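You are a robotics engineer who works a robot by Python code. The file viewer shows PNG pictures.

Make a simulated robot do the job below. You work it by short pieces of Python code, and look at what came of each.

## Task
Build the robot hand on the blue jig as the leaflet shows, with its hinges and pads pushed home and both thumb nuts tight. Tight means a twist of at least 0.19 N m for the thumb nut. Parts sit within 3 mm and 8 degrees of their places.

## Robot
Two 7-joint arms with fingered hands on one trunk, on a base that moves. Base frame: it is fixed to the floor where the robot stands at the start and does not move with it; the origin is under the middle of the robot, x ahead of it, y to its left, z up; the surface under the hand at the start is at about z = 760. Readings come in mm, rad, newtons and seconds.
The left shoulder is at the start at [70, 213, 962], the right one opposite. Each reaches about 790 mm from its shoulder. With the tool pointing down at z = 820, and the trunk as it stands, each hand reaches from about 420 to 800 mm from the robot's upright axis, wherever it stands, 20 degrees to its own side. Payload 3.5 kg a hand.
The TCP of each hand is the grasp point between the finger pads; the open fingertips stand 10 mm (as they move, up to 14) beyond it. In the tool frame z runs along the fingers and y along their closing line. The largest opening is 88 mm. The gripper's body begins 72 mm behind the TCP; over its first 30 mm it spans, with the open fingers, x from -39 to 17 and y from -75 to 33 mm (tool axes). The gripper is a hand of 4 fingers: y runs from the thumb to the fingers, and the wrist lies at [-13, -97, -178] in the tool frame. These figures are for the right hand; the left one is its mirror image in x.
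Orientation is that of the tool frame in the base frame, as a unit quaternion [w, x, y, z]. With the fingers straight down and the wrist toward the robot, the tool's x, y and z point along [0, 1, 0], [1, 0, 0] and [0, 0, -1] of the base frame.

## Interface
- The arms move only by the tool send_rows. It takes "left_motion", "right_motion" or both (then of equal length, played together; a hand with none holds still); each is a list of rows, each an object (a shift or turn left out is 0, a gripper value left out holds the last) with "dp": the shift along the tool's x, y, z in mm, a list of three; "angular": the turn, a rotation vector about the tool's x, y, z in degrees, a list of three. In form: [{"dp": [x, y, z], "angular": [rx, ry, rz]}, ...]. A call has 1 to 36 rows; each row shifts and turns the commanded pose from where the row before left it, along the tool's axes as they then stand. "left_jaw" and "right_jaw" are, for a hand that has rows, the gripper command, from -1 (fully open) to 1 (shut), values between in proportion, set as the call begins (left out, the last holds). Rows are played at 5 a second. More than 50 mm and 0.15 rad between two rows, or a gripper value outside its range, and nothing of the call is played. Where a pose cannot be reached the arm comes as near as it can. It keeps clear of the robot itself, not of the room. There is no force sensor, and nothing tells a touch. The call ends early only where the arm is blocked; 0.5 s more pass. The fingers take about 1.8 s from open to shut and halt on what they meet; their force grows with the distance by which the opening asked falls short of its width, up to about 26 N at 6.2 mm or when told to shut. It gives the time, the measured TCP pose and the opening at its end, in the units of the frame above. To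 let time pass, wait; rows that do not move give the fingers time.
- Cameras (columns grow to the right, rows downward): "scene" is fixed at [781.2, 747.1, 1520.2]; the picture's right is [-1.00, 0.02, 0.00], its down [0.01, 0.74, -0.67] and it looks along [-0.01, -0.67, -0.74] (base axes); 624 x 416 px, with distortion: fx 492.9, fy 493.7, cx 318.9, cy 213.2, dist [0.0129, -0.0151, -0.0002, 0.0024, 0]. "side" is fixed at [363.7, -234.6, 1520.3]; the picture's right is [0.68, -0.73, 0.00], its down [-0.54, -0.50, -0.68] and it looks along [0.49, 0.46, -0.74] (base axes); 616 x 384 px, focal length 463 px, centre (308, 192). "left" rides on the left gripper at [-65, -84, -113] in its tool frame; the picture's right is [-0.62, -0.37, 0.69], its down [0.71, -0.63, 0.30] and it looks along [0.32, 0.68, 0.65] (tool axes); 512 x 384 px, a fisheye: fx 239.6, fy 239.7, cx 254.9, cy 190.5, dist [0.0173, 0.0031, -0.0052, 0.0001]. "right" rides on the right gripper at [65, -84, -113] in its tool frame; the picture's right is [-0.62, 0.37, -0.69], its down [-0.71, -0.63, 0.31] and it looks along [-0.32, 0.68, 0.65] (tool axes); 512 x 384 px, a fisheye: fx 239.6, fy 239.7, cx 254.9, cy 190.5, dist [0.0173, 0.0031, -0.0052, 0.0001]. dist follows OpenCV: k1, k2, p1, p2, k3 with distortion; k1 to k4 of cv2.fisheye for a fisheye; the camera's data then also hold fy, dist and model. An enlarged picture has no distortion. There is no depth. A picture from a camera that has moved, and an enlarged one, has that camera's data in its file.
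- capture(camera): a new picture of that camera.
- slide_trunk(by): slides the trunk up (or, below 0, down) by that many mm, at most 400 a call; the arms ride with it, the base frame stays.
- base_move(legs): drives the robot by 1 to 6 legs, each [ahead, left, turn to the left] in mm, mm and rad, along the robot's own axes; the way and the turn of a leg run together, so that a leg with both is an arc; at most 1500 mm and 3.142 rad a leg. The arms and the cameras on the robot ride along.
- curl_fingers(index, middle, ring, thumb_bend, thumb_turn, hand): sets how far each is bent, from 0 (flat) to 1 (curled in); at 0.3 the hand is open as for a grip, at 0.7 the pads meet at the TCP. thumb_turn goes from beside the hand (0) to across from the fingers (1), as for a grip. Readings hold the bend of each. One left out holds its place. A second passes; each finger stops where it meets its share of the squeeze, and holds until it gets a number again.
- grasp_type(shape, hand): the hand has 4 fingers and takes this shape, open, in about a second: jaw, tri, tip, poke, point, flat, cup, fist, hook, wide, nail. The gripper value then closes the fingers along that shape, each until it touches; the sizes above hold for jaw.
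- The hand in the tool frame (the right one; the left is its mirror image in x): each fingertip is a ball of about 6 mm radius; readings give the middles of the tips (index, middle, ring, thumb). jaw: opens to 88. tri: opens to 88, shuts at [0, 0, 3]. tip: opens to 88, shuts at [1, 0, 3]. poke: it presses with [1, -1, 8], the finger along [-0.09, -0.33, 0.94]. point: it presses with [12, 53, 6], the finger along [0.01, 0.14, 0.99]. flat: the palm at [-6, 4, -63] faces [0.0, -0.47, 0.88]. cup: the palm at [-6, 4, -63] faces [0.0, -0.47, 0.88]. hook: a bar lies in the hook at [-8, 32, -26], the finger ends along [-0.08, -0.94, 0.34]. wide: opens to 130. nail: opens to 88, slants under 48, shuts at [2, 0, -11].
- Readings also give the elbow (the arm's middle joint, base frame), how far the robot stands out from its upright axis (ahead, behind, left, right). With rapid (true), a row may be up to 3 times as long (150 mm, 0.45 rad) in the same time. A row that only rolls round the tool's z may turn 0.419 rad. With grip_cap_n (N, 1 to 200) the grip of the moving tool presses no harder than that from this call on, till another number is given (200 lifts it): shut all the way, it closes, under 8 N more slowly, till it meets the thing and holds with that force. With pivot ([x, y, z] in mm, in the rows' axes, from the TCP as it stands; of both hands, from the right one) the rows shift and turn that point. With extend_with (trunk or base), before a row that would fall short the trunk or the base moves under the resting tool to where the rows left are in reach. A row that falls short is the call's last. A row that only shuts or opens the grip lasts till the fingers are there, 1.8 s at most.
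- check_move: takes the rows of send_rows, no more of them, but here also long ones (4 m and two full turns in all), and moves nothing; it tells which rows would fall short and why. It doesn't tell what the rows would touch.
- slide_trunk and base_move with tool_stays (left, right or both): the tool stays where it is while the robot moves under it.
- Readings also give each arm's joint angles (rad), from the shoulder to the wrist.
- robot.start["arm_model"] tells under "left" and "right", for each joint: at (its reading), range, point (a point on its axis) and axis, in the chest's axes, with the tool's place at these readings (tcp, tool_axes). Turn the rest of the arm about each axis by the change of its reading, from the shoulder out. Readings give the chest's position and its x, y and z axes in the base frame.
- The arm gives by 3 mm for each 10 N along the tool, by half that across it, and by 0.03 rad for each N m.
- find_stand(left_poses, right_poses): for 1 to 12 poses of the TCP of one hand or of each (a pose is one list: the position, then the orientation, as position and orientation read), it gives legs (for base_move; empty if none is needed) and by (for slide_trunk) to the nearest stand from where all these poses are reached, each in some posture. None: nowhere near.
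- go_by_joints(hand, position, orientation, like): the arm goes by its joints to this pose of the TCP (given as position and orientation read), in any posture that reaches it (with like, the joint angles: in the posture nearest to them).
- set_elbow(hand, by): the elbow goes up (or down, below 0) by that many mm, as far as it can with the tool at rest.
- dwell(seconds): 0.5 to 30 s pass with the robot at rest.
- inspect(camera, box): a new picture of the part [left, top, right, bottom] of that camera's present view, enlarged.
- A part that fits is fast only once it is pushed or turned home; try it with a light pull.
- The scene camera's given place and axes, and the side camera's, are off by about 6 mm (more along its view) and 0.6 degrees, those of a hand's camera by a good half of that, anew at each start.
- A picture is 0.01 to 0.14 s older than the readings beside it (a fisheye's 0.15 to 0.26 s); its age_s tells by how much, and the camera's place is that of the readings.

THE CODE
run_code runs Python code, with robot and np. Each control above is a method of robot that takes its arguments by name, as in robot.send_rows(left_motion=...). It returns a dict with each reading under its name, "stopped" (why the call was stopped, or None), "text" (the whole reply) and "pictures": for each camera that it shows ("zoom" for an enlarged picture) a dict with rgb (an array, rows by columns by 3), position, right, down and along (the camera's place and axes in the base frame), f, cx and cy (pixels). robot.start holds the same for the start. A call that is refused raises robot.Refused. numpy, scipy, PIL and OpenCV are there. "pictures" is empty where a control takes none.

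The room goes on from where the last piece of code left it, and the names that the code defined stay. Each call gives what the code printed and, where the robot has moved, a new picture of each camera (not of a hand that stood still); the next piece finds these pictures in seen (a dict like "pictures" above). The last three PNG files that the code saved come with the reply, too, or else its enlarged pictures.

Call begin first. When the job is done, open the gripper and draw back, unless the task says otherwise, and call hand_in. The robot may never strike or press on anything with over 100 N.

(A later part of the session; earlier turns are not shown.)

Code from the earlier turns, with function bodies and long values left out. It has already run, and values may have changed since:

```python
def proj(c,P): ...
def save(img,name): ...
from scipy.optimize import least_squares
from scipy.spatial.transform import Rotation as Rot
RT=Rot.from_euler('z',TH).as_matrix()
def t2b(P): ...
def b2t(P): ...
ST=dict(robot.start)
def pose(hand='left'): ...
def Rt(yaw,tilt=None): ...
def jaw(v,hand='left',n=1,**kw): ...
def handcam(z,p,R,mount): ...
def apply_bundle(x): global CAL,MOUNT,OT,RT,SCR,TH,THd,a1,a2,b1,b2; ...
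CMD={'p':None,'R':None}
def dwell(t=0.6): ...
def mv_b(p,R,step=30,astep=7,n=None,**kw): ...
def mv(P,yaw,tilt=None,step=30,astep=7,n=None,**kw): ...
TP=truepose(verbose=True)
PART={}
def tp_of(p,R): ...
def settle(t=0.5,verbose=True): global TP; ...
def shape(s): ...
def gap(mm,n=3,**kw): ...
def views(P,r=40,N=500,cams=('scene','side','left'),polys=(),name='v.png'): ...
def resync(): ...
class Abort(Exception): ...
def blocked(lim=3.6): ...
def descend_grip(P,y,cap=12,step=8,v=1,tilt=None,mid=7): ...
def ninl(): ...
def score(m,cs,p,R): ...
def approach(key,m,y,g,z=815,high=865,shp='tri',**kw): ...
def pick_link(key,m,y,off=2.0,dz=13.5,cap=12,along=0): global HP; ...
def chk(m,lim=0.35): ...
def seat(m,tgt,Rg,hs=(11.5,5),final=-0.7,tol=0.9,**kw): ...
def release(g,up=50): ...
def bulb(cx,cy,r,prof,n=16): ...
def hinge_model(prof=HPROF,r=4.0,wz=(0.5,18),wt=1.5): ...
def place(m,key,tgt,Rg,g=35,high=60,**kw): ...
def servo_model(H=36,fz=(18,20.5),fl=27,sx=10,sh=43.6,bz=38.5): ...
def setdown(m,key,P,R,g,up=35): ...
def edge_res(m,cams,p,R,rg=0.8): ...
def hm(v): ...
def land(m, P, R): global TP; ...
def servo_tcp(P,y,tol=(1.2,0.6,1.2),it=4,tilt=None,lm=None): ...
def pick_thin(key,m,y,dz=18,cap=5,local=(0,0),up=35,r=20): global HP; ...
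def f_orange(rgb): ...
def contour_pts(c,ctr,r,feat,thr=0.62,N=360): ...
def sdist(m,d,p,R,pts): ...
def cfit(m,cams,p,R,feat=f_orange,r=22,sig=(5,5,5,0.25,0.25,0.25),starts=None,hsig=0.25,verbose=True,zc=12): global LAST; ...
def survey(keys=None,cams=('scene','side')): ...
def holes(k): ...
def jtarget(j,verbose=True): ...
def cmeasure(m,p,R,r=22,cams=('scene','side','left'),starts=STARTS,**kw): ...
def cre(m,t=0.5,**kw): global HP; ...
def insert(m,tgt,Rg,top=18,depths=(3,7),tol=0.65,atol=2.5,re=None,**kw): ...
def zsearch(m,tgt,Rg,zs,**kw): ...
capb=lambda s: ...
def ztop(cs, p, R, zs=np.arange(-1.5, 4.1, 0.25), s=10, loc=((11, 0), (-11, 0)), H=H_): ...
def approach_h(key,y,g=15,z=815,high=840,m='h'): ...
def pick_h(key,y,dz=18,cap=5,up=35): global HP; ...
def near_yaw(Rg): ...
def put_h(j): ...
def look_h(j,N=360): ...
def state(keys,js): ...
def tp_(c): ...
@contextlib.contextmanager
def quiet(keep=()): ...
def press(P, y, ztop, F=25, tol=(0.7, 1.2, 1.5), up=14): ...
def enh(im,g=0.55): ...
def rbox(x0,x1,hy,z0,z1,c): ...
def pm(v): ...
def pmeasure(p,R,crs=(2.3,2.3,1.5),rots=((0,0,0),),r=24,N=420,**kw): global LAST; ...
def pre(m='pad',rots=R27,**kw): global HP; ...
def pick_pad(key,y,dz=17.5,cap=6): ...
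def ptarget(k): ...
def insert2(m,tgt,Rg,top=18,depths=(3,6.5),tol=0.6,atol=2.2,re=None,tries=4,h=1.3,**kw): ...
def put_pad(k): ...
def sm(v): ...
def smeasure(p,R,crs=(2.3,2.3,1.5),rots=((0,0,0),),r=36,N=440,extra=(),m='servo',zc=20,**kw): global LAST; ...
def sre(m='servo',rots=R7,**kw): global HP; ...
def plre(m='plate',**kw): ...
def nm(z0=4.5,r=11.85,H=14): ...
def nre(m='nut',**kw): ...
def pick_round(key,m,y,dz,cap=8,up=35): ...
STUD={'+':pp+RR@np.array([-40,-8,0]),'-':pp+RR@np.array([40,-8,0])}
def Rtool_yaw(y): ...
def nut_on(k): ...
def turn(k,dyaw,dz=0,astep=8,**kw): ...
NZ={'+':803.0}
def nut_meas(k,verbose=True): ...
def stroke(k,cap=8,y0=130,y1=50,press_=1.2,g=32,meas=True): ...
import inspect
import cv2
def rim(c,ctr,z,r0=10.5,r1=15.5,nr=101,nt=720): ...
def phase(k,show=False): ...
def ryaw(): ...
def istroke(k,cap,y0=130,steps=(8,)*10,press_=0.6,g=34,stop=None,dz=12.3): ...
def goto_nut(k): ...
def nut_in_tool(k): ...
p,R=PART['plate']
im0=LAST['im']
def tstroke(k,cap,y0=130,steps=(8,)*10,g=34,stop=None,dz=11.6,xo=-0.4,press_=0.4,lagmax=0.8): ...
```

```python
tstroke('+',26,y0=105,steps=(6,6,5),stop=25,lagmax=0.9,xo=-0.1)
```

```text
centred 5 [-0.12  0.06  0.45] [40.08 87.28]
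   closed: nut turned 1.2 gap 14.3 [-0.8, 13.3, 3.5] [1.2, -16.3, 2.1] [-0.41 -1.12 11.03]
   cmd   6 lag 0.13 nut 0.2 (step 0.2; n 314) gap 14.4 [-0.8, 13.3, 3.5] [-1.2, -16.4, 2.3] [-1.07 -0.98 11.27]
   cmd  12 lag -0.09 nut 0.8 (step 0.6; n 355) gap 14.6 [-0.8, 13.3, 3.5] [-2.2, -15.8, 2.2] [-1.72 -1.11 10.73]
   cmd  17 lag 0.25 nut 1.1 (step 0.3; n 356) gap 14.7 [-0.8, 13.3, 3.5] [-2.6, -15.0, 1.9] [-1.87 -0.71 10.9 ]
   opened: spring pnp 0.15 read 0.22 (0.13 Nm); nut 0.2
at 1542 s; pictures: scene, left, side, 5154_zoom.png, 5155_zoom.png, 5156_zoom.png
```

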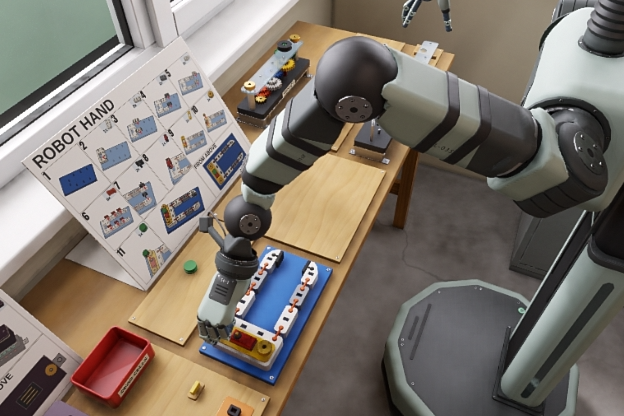

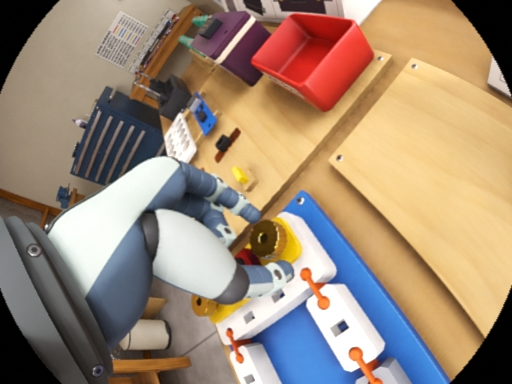

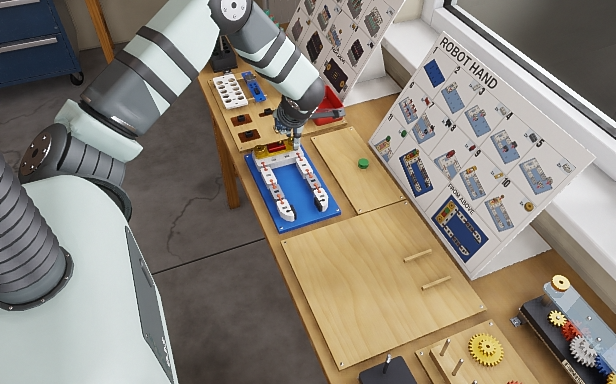

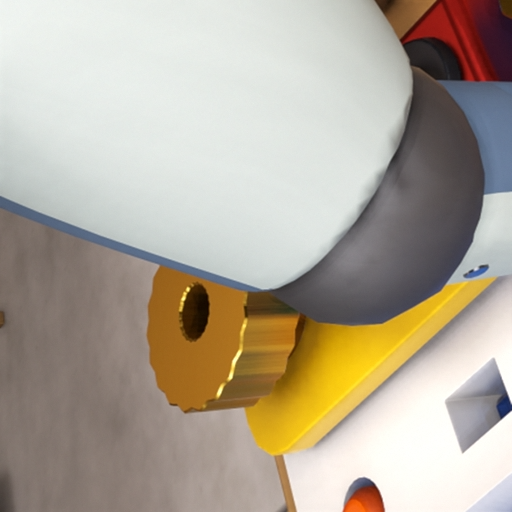

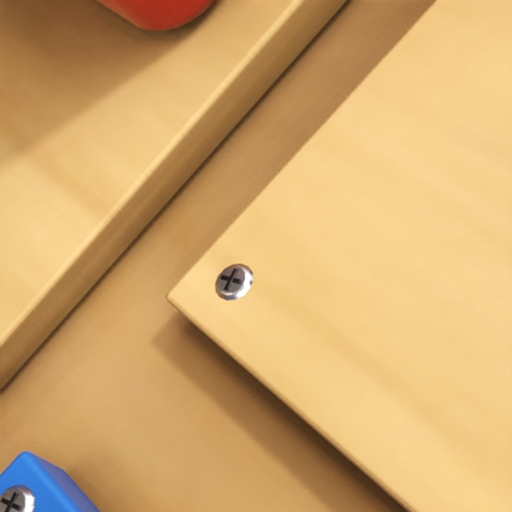

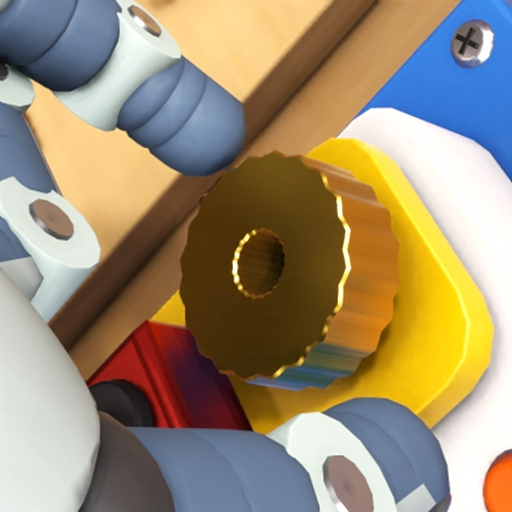

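```python
def ttest(k,cap=26,y0=110,load=22,nw=8,dz=11.6,xo=-0.1,g=34):
    S_=STUD[k]; resync(); P=np.array([S_[0],S_[1],NZ[k]+dz]); mv(P,y0,step=3,astep=12)
    for it in range(14):
        settle(0.5,False); e,c=nut_in_tool(k); e=e-[xo,-0.8,dz]
        if abs(e[0])<0.35 and abs(e[1])<0.7 and abs(e[2])<0.7: break
        resync(); mv_b(TP[0]+TP[1]@e,Rt(y0),step=3)
    else: print('not centred',e); return
    C_=t2b(np.array([c[0],c[1],800.])); ph0=phase(k)[0]
    jaw(1,n=2,grip_cap_n=cap); settle(0.5,False); resync()
    Q=Rot.from_euler('z',-load,degrees=True).as_matrix(); mv_b(C_+Q@(CMD['p']-C_)-[0,0,0.3],Q@CMD['R'],astep=4); L=[]
    for j in range(nw):
        settle(0.5,False); f=phase(k); e=TP[1].T@(t2b(np.array([f[3][0],f[3][1],NZ[k]]))-TP[0])
        L.append((ryaw(),tp_of(*TP)[1],-((f[0]-ph0+13)%18-13),ST['left_finger_gap'],ST['left_fingertips'][3],e))
        if abs(e[0])>3.2 or abs(e[1]+0.5)>3: break
    gap(g); settle(0.7,False); r1,y1=ryaw(),tp_of(*TP)[1]
    for l in L: print('   twist read %.2f deg = %.2f Nm (pnp %.2f) nut %.1f'%(l[0]-r1,np.radians(l[0]-r1)/0.03,l[1]-y1,l[2]),*l[3:])
    print('   opened: nut %.1f'%(-((phase(k)[0]-ph0+13)%18-13)))
ttest('+',load=22)
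```

```text
twist read 0.22 deg = 0.13 Nm (pnp 0.18) nut 7.0 15.8 [-6.0, -11.5, 1.4] [ 5.09 -0.97 11.34]
   opened: nut -0.3
at 1554 s; pictures: scene, side, 5197_zoom.png, 5198_zoom.png, 5199_zoom.png
```

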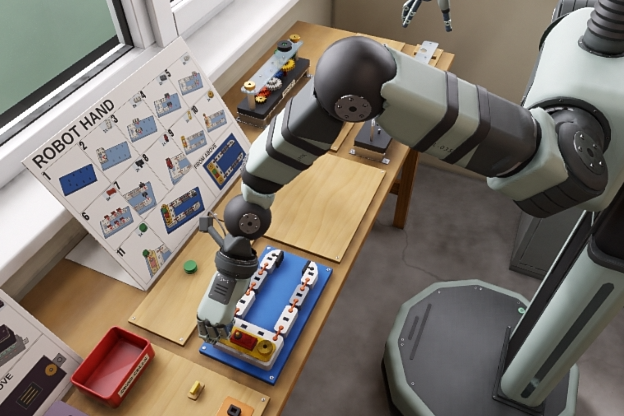

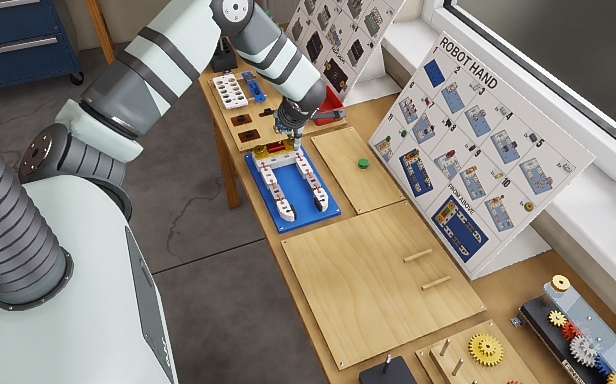

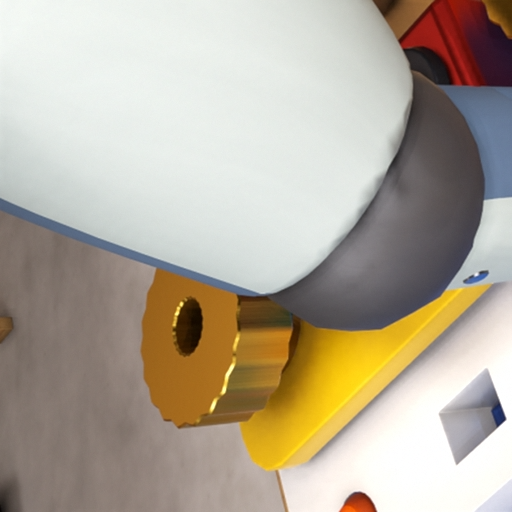

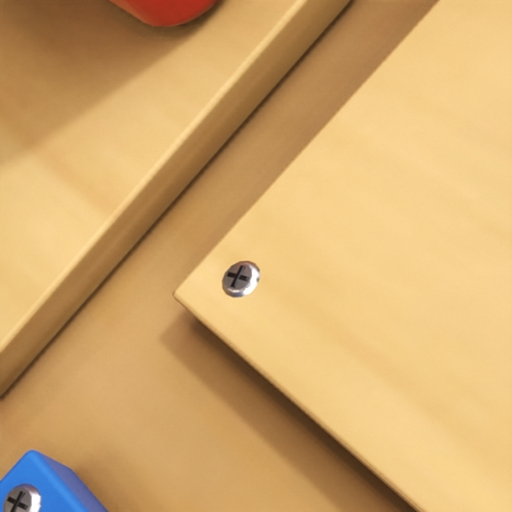

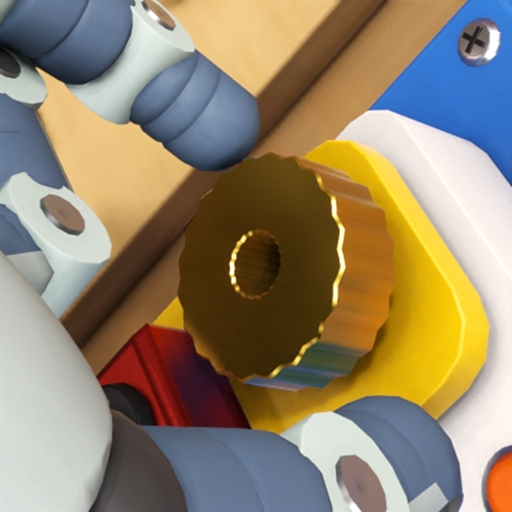

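```python
resync(); p=b2t(TP[0]); mv([p[0],p[1],850],90,step=6); shape('tri'); 
for g in (40,34,24,16):
    gap(g); dwell(0.8); print(g,ST['left_finger_gap'],ST['left_fingertips'])
gap(38); settle(0.5)
```

```text
40 40.2 [[-7.2, 25.9, 2.7], [7.2, 25.9, 3.0], [21.4, -6.6, -46.4], [-0.4, -26.8, 2.7]]
34 34.4 [[-7.5, 22.6, 3.1], [6.6, 23.1, 2.5], [20.6, -5.7, -45.4], [-0.1, -23.6, 2.1]]
24 23.0 [[-8.4, 18.4, 3.9], [6.9, 18.1, 3.0], [21.6, -5.7, -46.5], [0.5, -18.4, 2.0]]
16 14.9 [[-7.8, 13.9, 4.0], [6.5, 14.0, 3.4], [20.8, -6.7, -45.8], [-0.4, -15.1, 3.0]]
  pnp ['J1', 'T1'] res 0.7 d [-0.66  0.26  0.9 ]
  TCP [ 40.09  86.62 849.1 ] yaw 89.78 tilt [0.26 0.13] true-cmd [-0.1  -0.12 -0.9 ] gap 36.1
at 1567 s; pictures: scene, left, side, 5213_zoom.png, 5214_zoom.png, 5215_zoom.png
```

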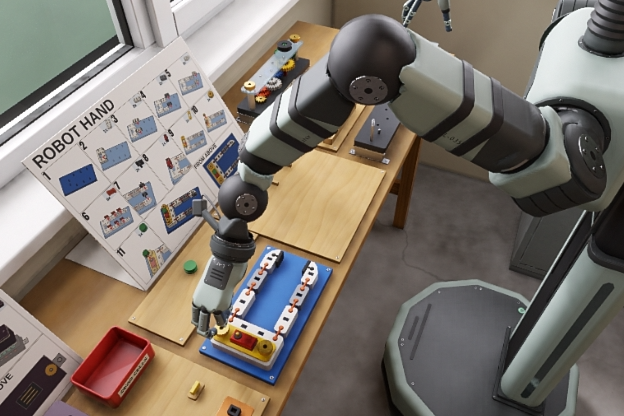

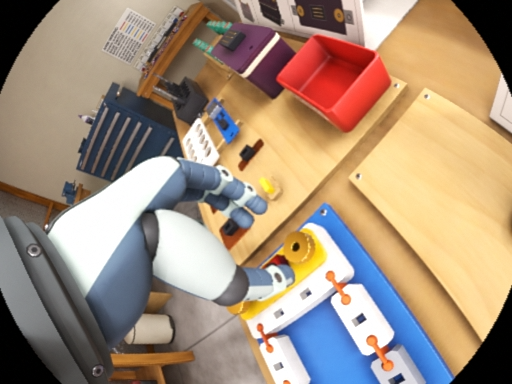

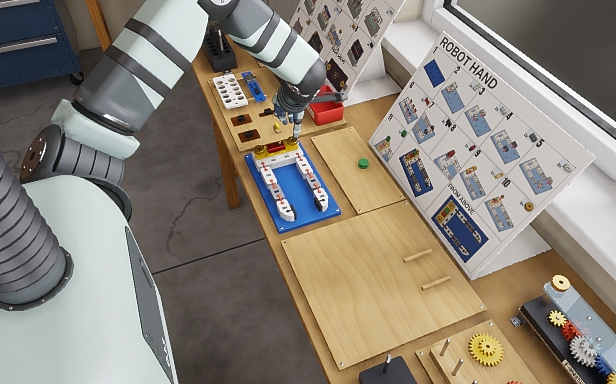

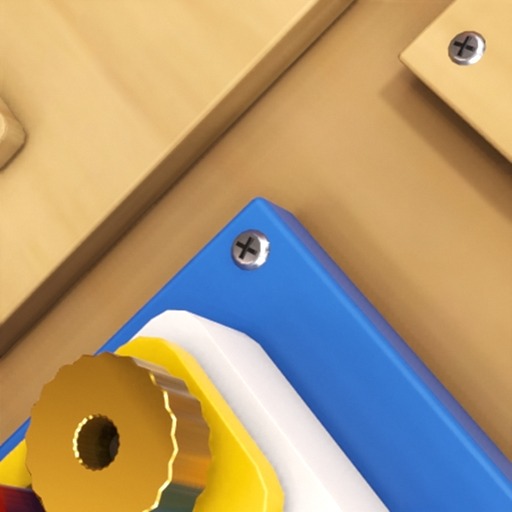

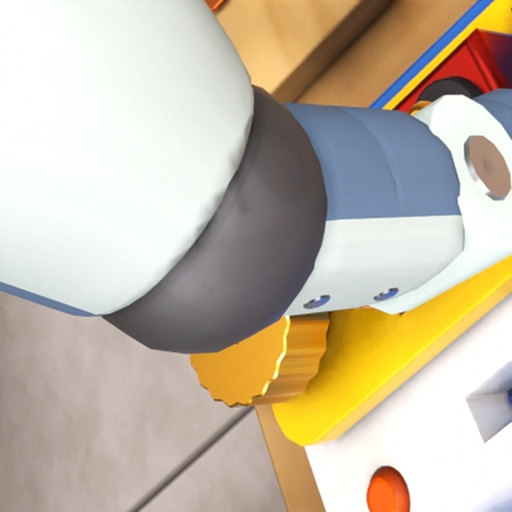

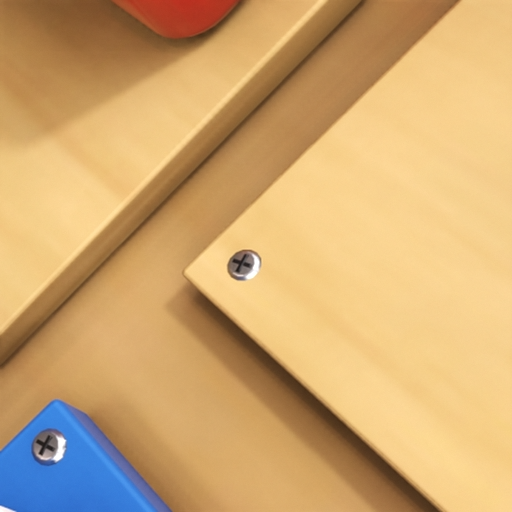

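```python
def tri_stroke(k,cap,y0,steps,g=35,dz=11.6,lagmax=0.85,yo=0.5):
    S_=STUD[k]; resync(); P=np.array([S_[0],S_[1],NZ[k]+dz]); mv(P,y0,step=3,astep=7)
    for it in range(8):
        settle(0.5,False); blocked(); e,c=nut_in_tool(k); e=e-[-0.2,yo,dz]
        if abs(e[0])<0.6 and abs(e[1])<0.8 and abs(e[2])<0.7: break
        resync(); mv_b(TP[0]+TP[1]@e,Rt(y0),step=3)
    else: print('not centred',e); return
    print('  centred',it,e,c); C_=t2b(np.array([c[0],c[1],800.])); ph=phase(k)[0]; ph0=ph; yo_=tp_of(*TP)[1]
    jaw(1,n=2,grip_cap_n=cap); settle(0.5,False); y00=tp_of(*TP)[1]; p2=phase(k)[0]; tot=(p2-ph+9)%18-9; ph=p2; print('   closed: nut turned %.1f, hand %.2f'%(-tot,y00-yo_),'gap',ST['left_finger_gap'],ST['left_fingertips'],nut_in_tool(k)[0]); cm=0; tot=0; resync(); lags=[]
    for j,s in enumerate(steps):
        Q=Rot.from_euler('z',-s,degrees=True).as_matrix(); mv_b(C_+Q@(CMD['p']-C_)-[0,0,0.02],Q@CMD['R'],astep=4)
        cm+=s; settle(0.5,False); f=phase(k); d=(f[0]-ph+s/2+9)%18-9-s/2; ph=f[0]; tot+=d
        p,y,tl=tp_of(*TP); ft=ST['left_fingertips']; e=TP[1].T@(t2b(np.array([f[3][0],f[3][1],NZ[k]]))-TP[0]); lags.append(cm-(y00-y))
        print('   cmd %3d lag %.2f nut %.1f (step %.1f; n %d)'%(cm,lags[-1],-tot,-d,f[2]),'gap',ST['left_finger_gap'],ft[0],ft[1],ft[3],e)
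        if abs(e[0])>3 or abs(e[1]-yo)>3 or (len(lags)>1 and np.mean(lags[-2:])>lagmax): break
    ya,ra=tp_of(*TP)[1],ryaw(); im=views(np.array([S_[0],S_[1],808.]),26,440,name='v.png'); gap(g); settle(0.7,False); f=phase(k); sp=ya-tp_of(*TP)[1]
    print('   opened: spring pnp %.2f read %.2f (%.2f Nm); nut %.1f; net mod 18: %.1f'%(sp,ra-ryaw(),np.radians(ra-ryaw())/0.03,-((f[0]-ph+9)%18-9),(ph0-f[0])%18))
S_=STUD['+']; resync(); gap(35); mv([S_[0],S_[1],826],105,step=8); servo_tcp(np.array([S_[0],S_[1],826.]),105,tol=(1,1,1.5))
tri_stroke('+',22,105,(6,)*6)
```

```text
tcp err (tool axes) [ 0.18  0.64 -0.05]
  centred 2 [-0.16  0.68  0.51] [39.58 87.5 ]
   closed: nut turned -2.8, hand -0.17 gap 15.0 [[-6.8, 14.1, 3.6], [8.3, 13.6, 3.5], [21.0, -6.6, -52.5], [0.7, -14.5, 1.9]] [-0.91  0.87 11.85]
   cmd   6 lag 0.24 nut 2.6 (step 2.6; n 143) gap 12.7 [-8.9, 14.0, 3.9] [7.9, 11.9, 3.7] [-1.1, -13.7, 2.1] [-2.67  0.59 11.89]
   cmd  12 lag 0.54 nut 1.2 (step -1.3; n 277) gap 12.1 [-8.9, 14.0, 3.9] [7.9, 11.1, 2.2] [-1.1, -13.7, 2.1] [-1.87  0.46 11.98]
   cmd  18 lag 0.33 nut 2.1 (step 0.9; n 293) gap 12.2 [-6.0, 13.7, 4.1] [7.9, 11.1, 2.2] [-2.3, -13.8, 2.3] [-2.22  0.48 11.84]
   cmd  24 lag 0.90 nut 2.9 (step 0.8; n 305) gap 12.0 [-4.9, 15.2, 3.9] [9.0, 10.3, 2.8] [-1.2, -13.7, 1.5] [-3.05  0.44 11.54]
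   opened: spring pnp 0.44 read 0.36 (0.21 Nm); nut -0.7; net mod 18: 17.4
at 1582 s; pictures: scene, left, side, v.png
```

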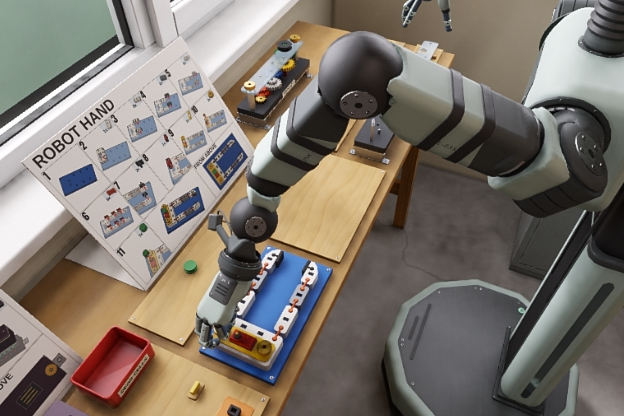

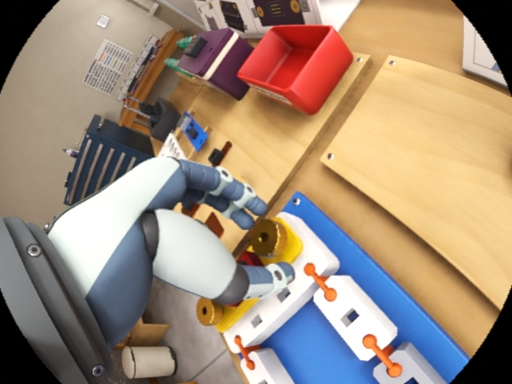

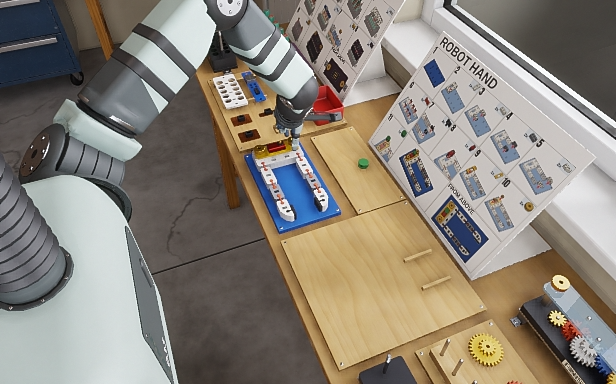

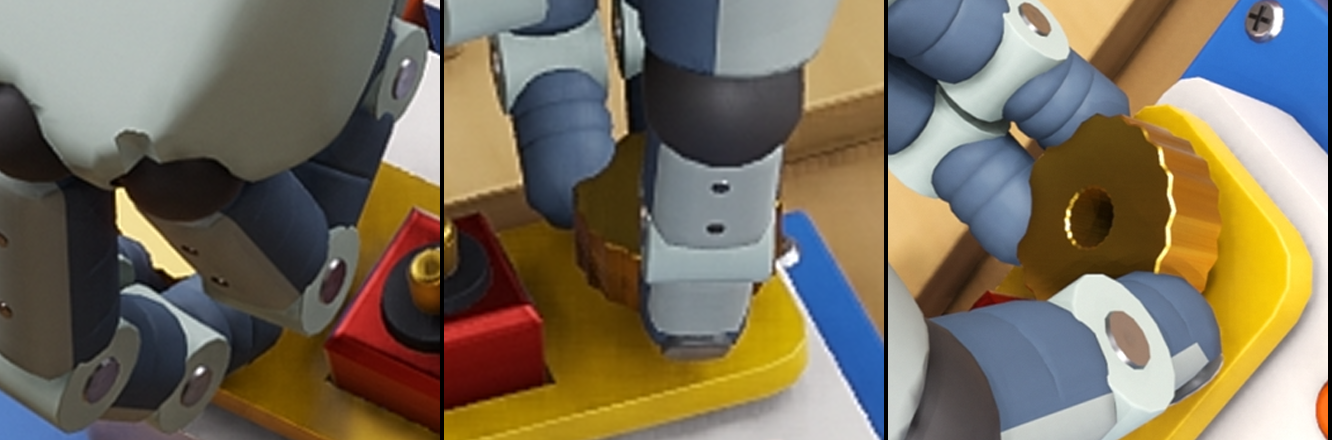

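```python
src=inspect.getsource(tri_stroke).replace("abs(e[0])>3 or","abs(e[0])>4.8 or"); exec(src)
tri_stroke('+',26,108,(8,8,8,6,6,6,6),lagmax=1.0)
```

```text
centred 0 [-0.14 -0.72 -0.43] [40.6  87.63]
   closed: nut turned -6.2, hand -0.08 gap 13.4 [[-8.7, 9.8, 2.4], [7.7, 14.6, 3.1], [21.2, -4.2, -54.9], [-1.7, -13.5, 1.6]] [ 2.87  1.45 10.93]
   cmd   8 lag -0.27 nut 8.9 (step 8.9; n 84) gap 13.6 [-5.5, 7.9, 0.7] [7.3, 13.5, 2.6] [-3.1, -10.6, 1.4] [-2.19  6.52 13.44]
   opened: spring pnp -0.22 read -0.24 (-0.14 Nm); nut 8.5; net mod 18: 11.2
at 1591 s; pictures: scene, left, side, v.png
```

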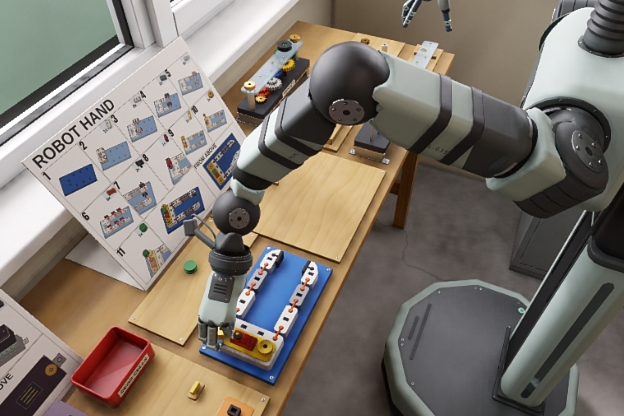

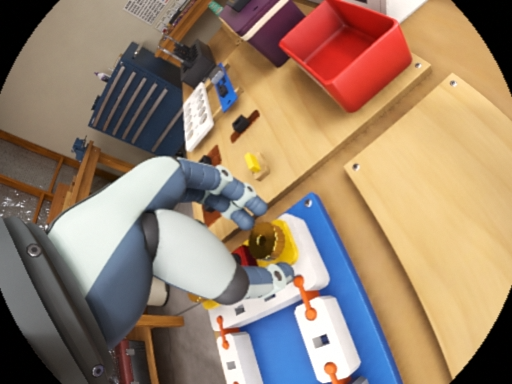

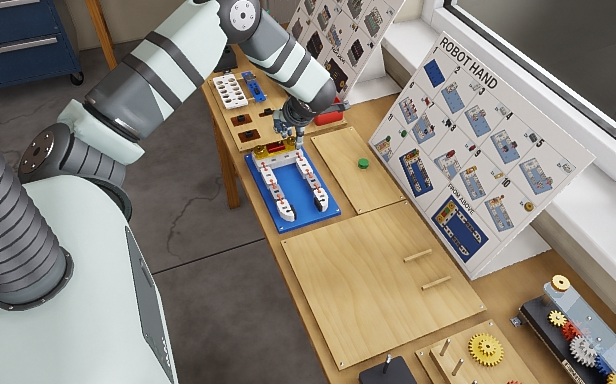

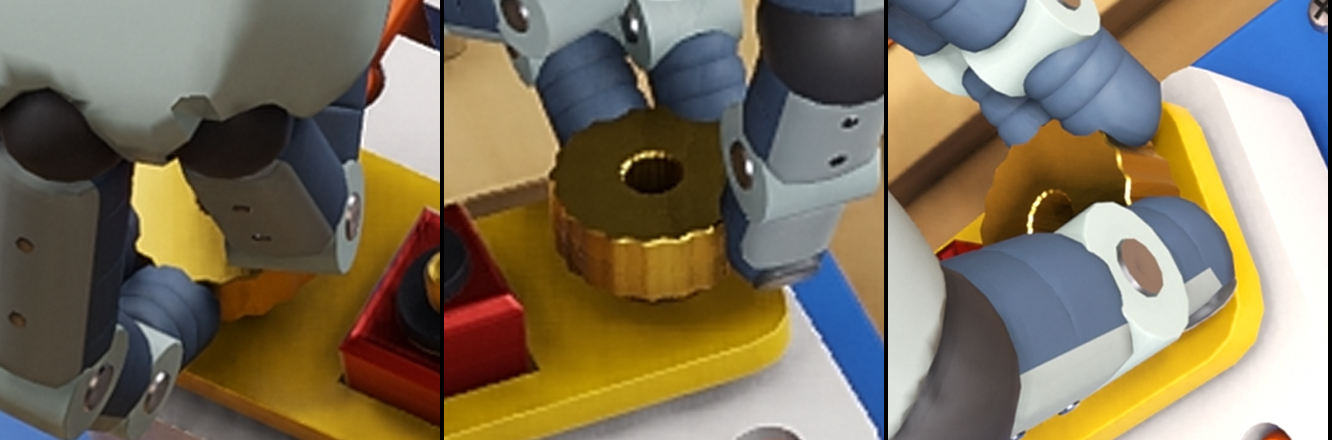

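```python
settle(0.5); resync(); p=b2t(TP[0]); mv([p[0],p[1],848],tp_of(*TP)[1],step=6); shape('tip'); gap(34); settle(0.5,False)
resync(); mv([S_[0],S_[1],826],125,step=8); servo_tcp(np.array([S_[0],S_[1],826.]),125,tol=(1,1,1.5)); nut_meas('+'); NZ['+']=799.45
tstroke('+',23,y0=125,steps=(8,8,8,6,6,6,6),stop=27,lagmax=0.9,xo=-0.55)
```

```text
pnp ['J1', 'T1'] res 0.3 d [0.09 0.42 0.21]
  TCP [ 40.08  88.41 811.11] yaw 99.87 tilt [ 0.05 -0.24] true-cmd [-1.52  0.06  0.69] gap 36.3
  tcp err (tool axes) [0.75 0.01 1.42]
  fit [ 39.33  88.24 799.45] yaw 0.00 lean [0.08 1.2 ] inl ['27/148', '121/150', '114/148']
  centred 2 [0.32 0.17 0.24] [39.22 88.58]
   closed: nut turned -0.5 gap 17.6 [-1.3, 13.6, 2.6] [-0.5, -15.4, 2.4] [-0.33 -0.06 11.6 ]
   cmd   8 lag -0.14 nut 2.2 (step 2.2; n 312) gap 17.7 [-0.1, 13.8, 2.8] [-3.4, -14.6, 1.7] [-1.27 -0.3  11.36]
   cmd  16 lag 0.22 nut 1.7 (step -0.5; n 304) gap 17.7 [-0.1, 13.8, 2.8] [-3.4, -15.3, 2.2] [-1.37  0.28 12.09]
   cmd  24 lag 0.27 nut 8.4 (step 6.7; n 275) gap 17.8 [-0.1, 13.8, 2.8] [-3.2, -15.0, 1.7] [-1.38  0.29 12.22]
   cmd  30 lag 0.27 nut 19.4 (step 11.0; n 304) gap 18.2 [-1.4, 14.0, 4.1] [-1.4, -15.1, 2.0] [-1.    0.08 11.75]
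   cmd  36 lag 0.32 nut 25.2 (step 5.7; n 384) gap 18.2 [-1.4, 14.0, 4.1] [-1.4, -15.1, 2.0] [-1.31  0.37 11.75]
   cmd  42 lag 0.44 nut 27.4 (step 2.2; n 346) gap 8.1 [-2.5, 2.3, -0.9] [5.0, 7.6, -4.8] [-3.59 -9.36 12.68]
   opened: spring pnp -0.21 read -0.25 (-0.14 Nm); nut -0.6
at 1616 s; pictures: scene, right, left, side, v.png
```

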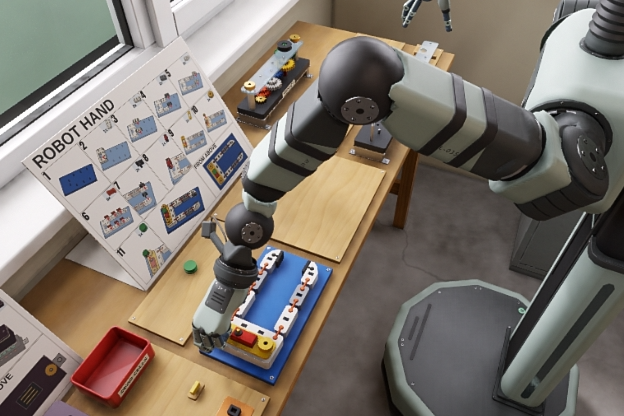

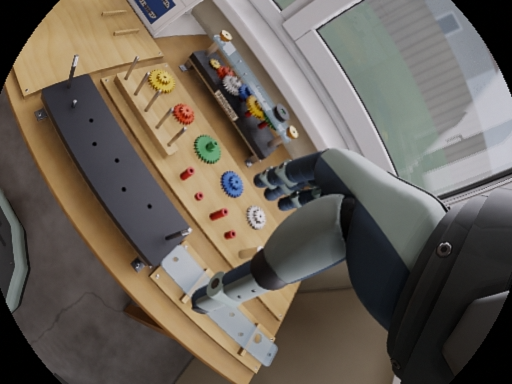

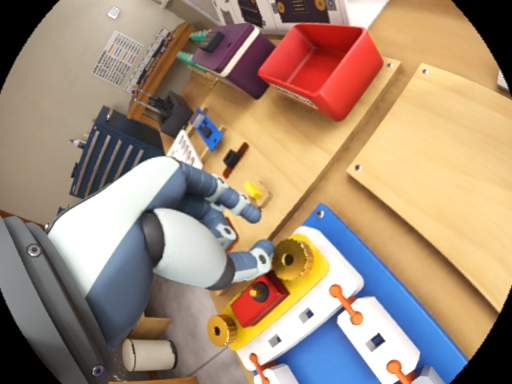

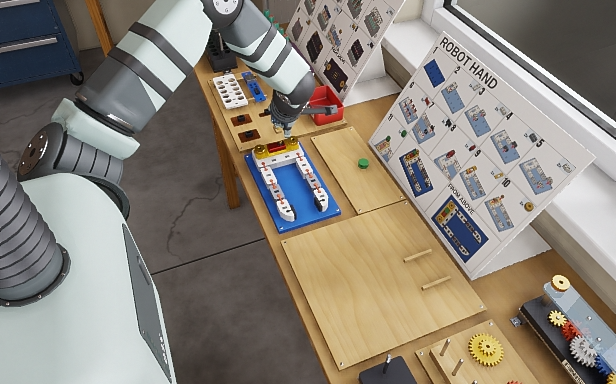

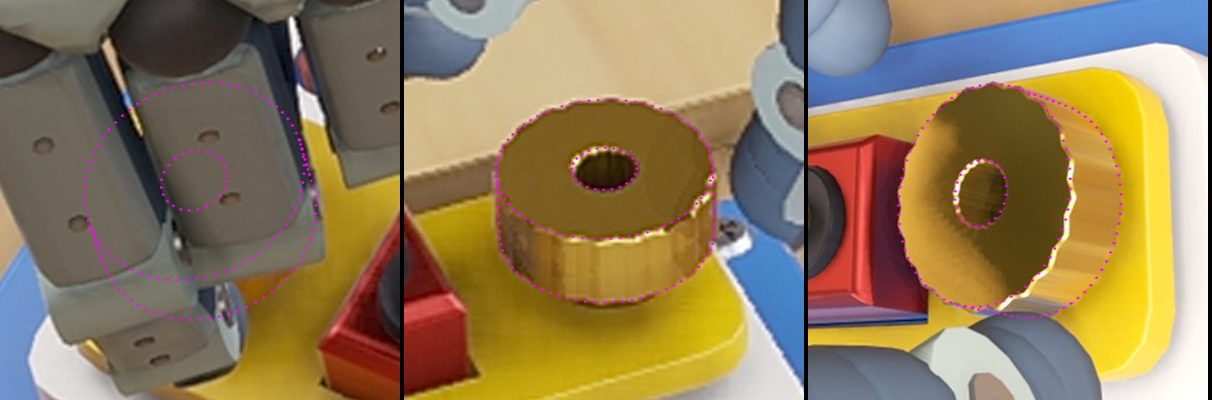

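```python
p,y,tl=tp_of(*TP); print(p,y,tl,'cmd',b2t(CMD['p']),ST['left_finger_gap'],ST['left_fingertips'])
print([b2t(TP[0]+TP[1]@np.array(t)) for t in ST['left_fingertips']])
views(np.array([40,100,808.]),45,520)
```

```text
[ 34.59 105.54 817.23] 84.07658216407502 [-1.07  0.27 -0.  ] cmd [ 38.99  88.95 810.55] 29.0 [[0.1, 22.9, 2.9], [6.8, -2.8, -40.3], [20.9, -6.2, -47.1], [1.8, -5.1, -1.1]]
[array([ 36.84, 128.38, 814.76]), array([ 27.65, 102.69, 857.5 ]), array([ 13.29, 100.63, 864.31]), array([ 32.28, 100.63, 818.24])]
at 1616 s; pictures: v.png
```

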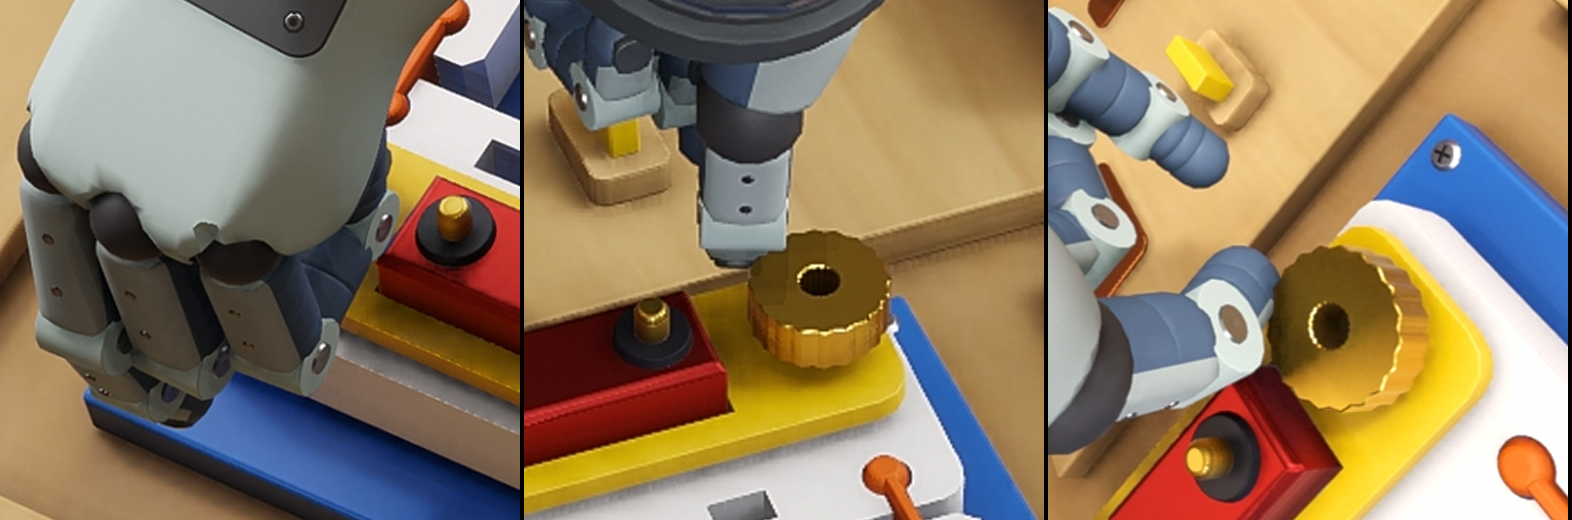

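```python
resync(); mv_b(TP[0]+RT@np.array([-4.,17,9]),TP[1],n=3); mv_b(CMD['p']+[0,0,28],CMD['R'],step=7); settle(0.6); print(ST['left_fingertips'])
resync(); mv([-20,45,865],90,step=15); settle(0.5)
p,R=PART['plate']; q=smeasure(p,R,m='plate',zc=3,r=62,crs=None,N=520); im0=LAST['im']
for k in '-+':
    z0=NZ[k]; nut_meas(k); print(k,z0,NZ[k])
save(im0,'v.png')
```

```text
pnp ['J1', 'T1'] res 0.6 d [-0.1   0.08  0.94]
  TCP [ 35.3  107.75 848.14] yaw 83.30 tilt [ 0.13 -0.04] true-cmd [  4.72 -14.79  -6.09] gap 34.6
[[0.1, 22.9, 2.9], [6.8, -2.8, -40.3], [20.9, -6.2, -47.1], [-1.9, -24.0, 3.3]]
  pnp ['J1', 'T1'] res 0.6 d [-0.65 -0.26  0.44]
  TCP [-20.86  46.03 862.24] yaw 90.08 tilt [-0.2  -0.03] true-cmd [-0.86  1.03 -2.76] gap 34.6
  fit [ -0.03  87.47 794.36] yaw -0.37 lean [ 0.02 -1.11] inl ['397/580', '224/580', '217/560']
  fit [-40.04  87.49 799.19] yaw 0.00 lean [0.62 0.91] inl ['116/150', '103/148', '101/148']
- 799.3191650589663 799.1879374471844
  fit [ 39.93  87.5  799.31] yaw 0.00 lean [0.66 0.96] inl ['111/150', '111/150', '101/148']
+ 799.45 799.3145942506322
at 1621 s; pictures: scene, right, left, side, v.png
```

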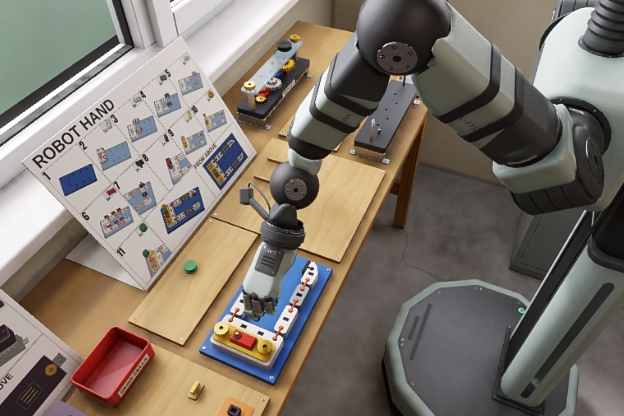

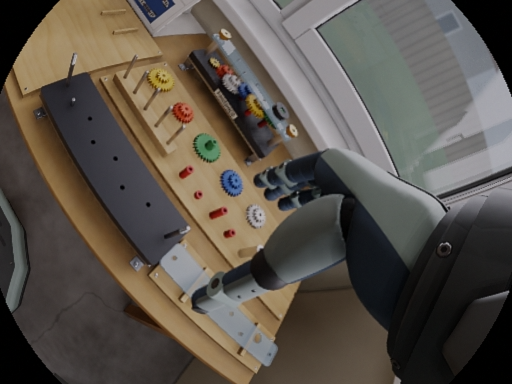

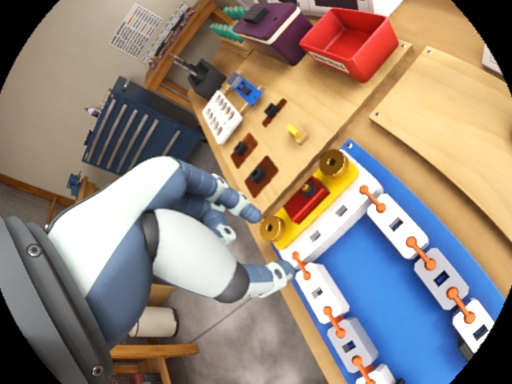

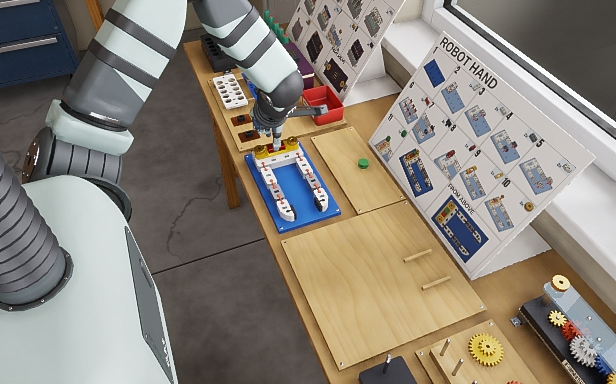

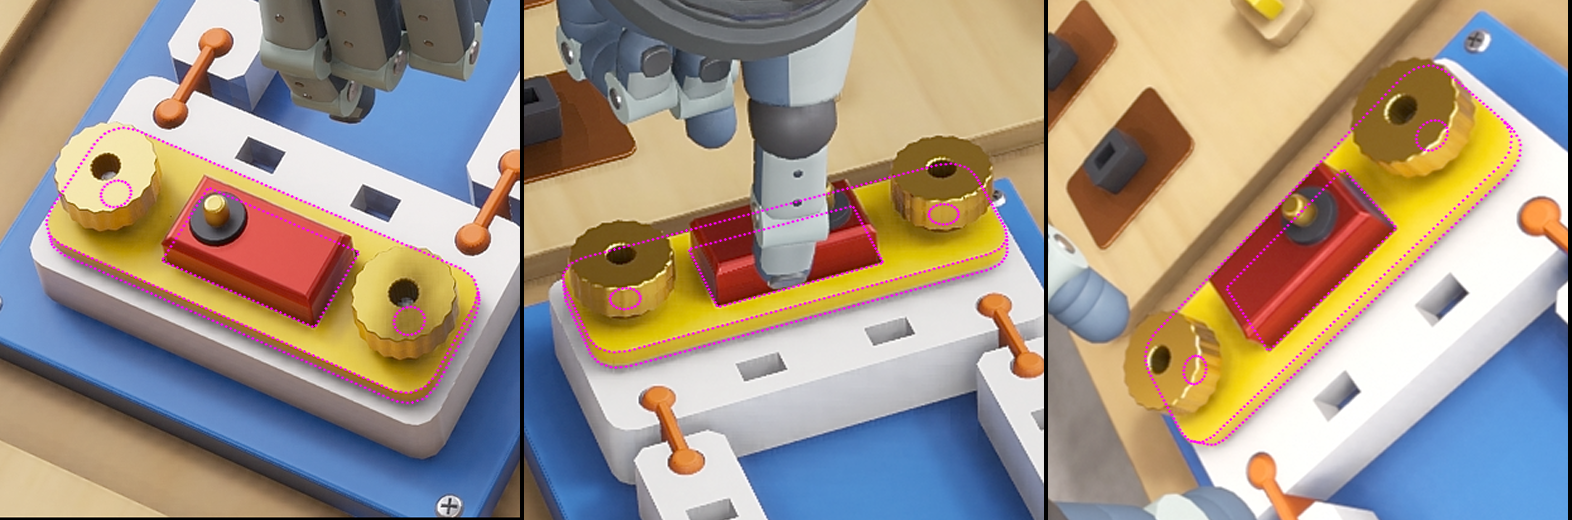

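```python
def snap():
    c=robot.capture(camera='left')['pictures']['left']; return handcam(c,TP[0],TP[1],MOUNT),TP,pose(),dict(ST)
def unproj(c,uv):
    x=(uv[:,0]-c['cx'])/c['f']; y=(uv[:,1]-c['cy'])/c.get('fy',c['f']); td=np.hypot(x,y); th=td.copy(); k=c['dist']
    for i in range(8): th=td/(1+k[0]*th**2+k[1]*th**4+k[2]*th**6+k[3]*th**8)
    s=np.sin(th)/np.maximum(td,1e-9); return (x*s)[:,None]*c['right']+(y*s)[:,None]*c['down']+np.cos(th)[:,None]*c['along']
def dflow(A,B,show=False):
    # motion of the tool from state A to state B, in tool axes (mm, deg)
    ca,cb=A[0],B[0]; ga,gb=[cv2.GaussianBlur(cv2.cvtColor(np.ascontiguousarray(c['rgb']),cv2.COLOR_RGB2GRAY),(0,0),0.8) for c in (ca,cb)]
    m=np.zeros_like(ga); cv2.circle(m,(255,190),275,255,-1); m[:10]=m[-10:]=0; m[:,:10]=m[:,-10:]=0
    cv2.fillPoly(m,[np.array([[0,195],[50,200],[150,140],[195,145],[280,195],[312,260],[305,305],[235,320],[165,300],[155,384],[0,384]])],0)
    p=cv2.goodFeaturesToTrack(ga,700,0.01,5,mask=m); q,st,er=cv2.calcOpticalFlowPyrLK(ga,gb,p,None,winSize=(15,15),maxLevel=2,criteria=(3,50,1e-4))
    ok=st[:,0]>0; p=p[ok,0].astype(float); q=q[ok,0].astype(float); d=unproj(ca,p); o=ca['position']
    dz=np.minimum(d[:,2],-1e-3); t=(775-o[2])/dz; Pt=b2t(o+t[:,None]*d); on=(d[:,2]<0)&(Pt[:,0]>-78)&(Pt[:,0]<330)&(np.abs(Pt[:,1])<900)
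    far=(~on)&((Pt[:,0]<-95)|(d[:,2]>=0))&((d@RT)[:,0]<0.0); use=on|far
    t=np.where(on,t,np.minimum(-o[2]/dz,2200.)); P=(o+t[:,None]*d)[use]; p,q,on,t=p[use],q[use],on[use],t[use]; p0,R0=A[1]
    def res(x,raw=False):
        Q=Rot.from_rotvec(R0@np.radians(x[3:])).as_matrix(); Pn=p0+(P-p0-R0@x[:3])@Q
        r=proj(ca,Pn)-q
        return r if raw else (r/sg[:,None]).ravel()
    sg=np.full(len(P),0.1); x=least_squares(res,np.zeros(6),loss='cauchy').x
    sg=0.06+np.where(on,0.08,0.25)*240*np.linalg.norm(x[:3])/t; s=least_squares(res,x,loss='cauchy'); r=np.linalg.norm(res(s.x,True),axis=1)
    if show:
        v=cv2.resize(ca['rgb'],None,fx=2,fy=2)
        for a,rr,n_ in zip(p,r,on): cv2.circle(v,(int(2*a[0]),int(2*a[1])),3,(255,0,0) if rr>0.3 else ((0,255,0) if n_ else (0,255,255)),-1)
        save(v,'v.png')
    return s.x,int(on.sum()),int((~on).sum()),float(np.median(r))
def dread(A,B):
    (p0,R0),(p1,R1)=A[2],B[2]; return np.r_[R0.T@(p1-p0),np.degrees(Rot.from_matrix(R0.T@R1).as_rotvec())]
resync(); mv([40,70,840],100,step=15); settle(0.7); A=snap(); gap(20); settle(0.7,False); B=snap(); print('jaw only',dflow(A,B),dread(A,B))
resync(); mv_b(TP[0]+TP[1]@np.array([1.5,0,0]),TP[1]@Rot.from_euler('z',0.5,degrees=True).as_matrix()); settle(0.7,False); C=snap(); print('1.5mm,0.5deg',dflow(B,C,True),dread(B,C)); gap(34)
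print([k for k in ST if 'joint' in k])
```

```text
  pnp ['J1', 'T1'] res 0.4 d [-0.01 -0.16  0.77]
  TCP [ 43.11  68.27 840.97] yaw 99.51 tilt [0.18 0.35] true-cmd [ 3.11 -1.73  0.97] gap 34.6
jaw only (array([ 0.03,  0.05, -0.24,  0.04, -0.  , -0.01]), 209, 96, 0.35961958304724667) [0. 0. 0. 0. 0. 0.]
1.5mm,0.5deg (array([ 2.1 , -1.35, -0.27,  0.  ,  0.04, -0.01]), 209, 97, 0.2835075280714868) [ 1.09 -1.33 -0.39  0.    0.    0.  ]
['left_joint angles', 'right_joint angles', "right joints allow a turn about the tool's z of", "left joints allow a turn about the tool's z of"]
at 1628 s; pictures: scene, left, side, v.png
```

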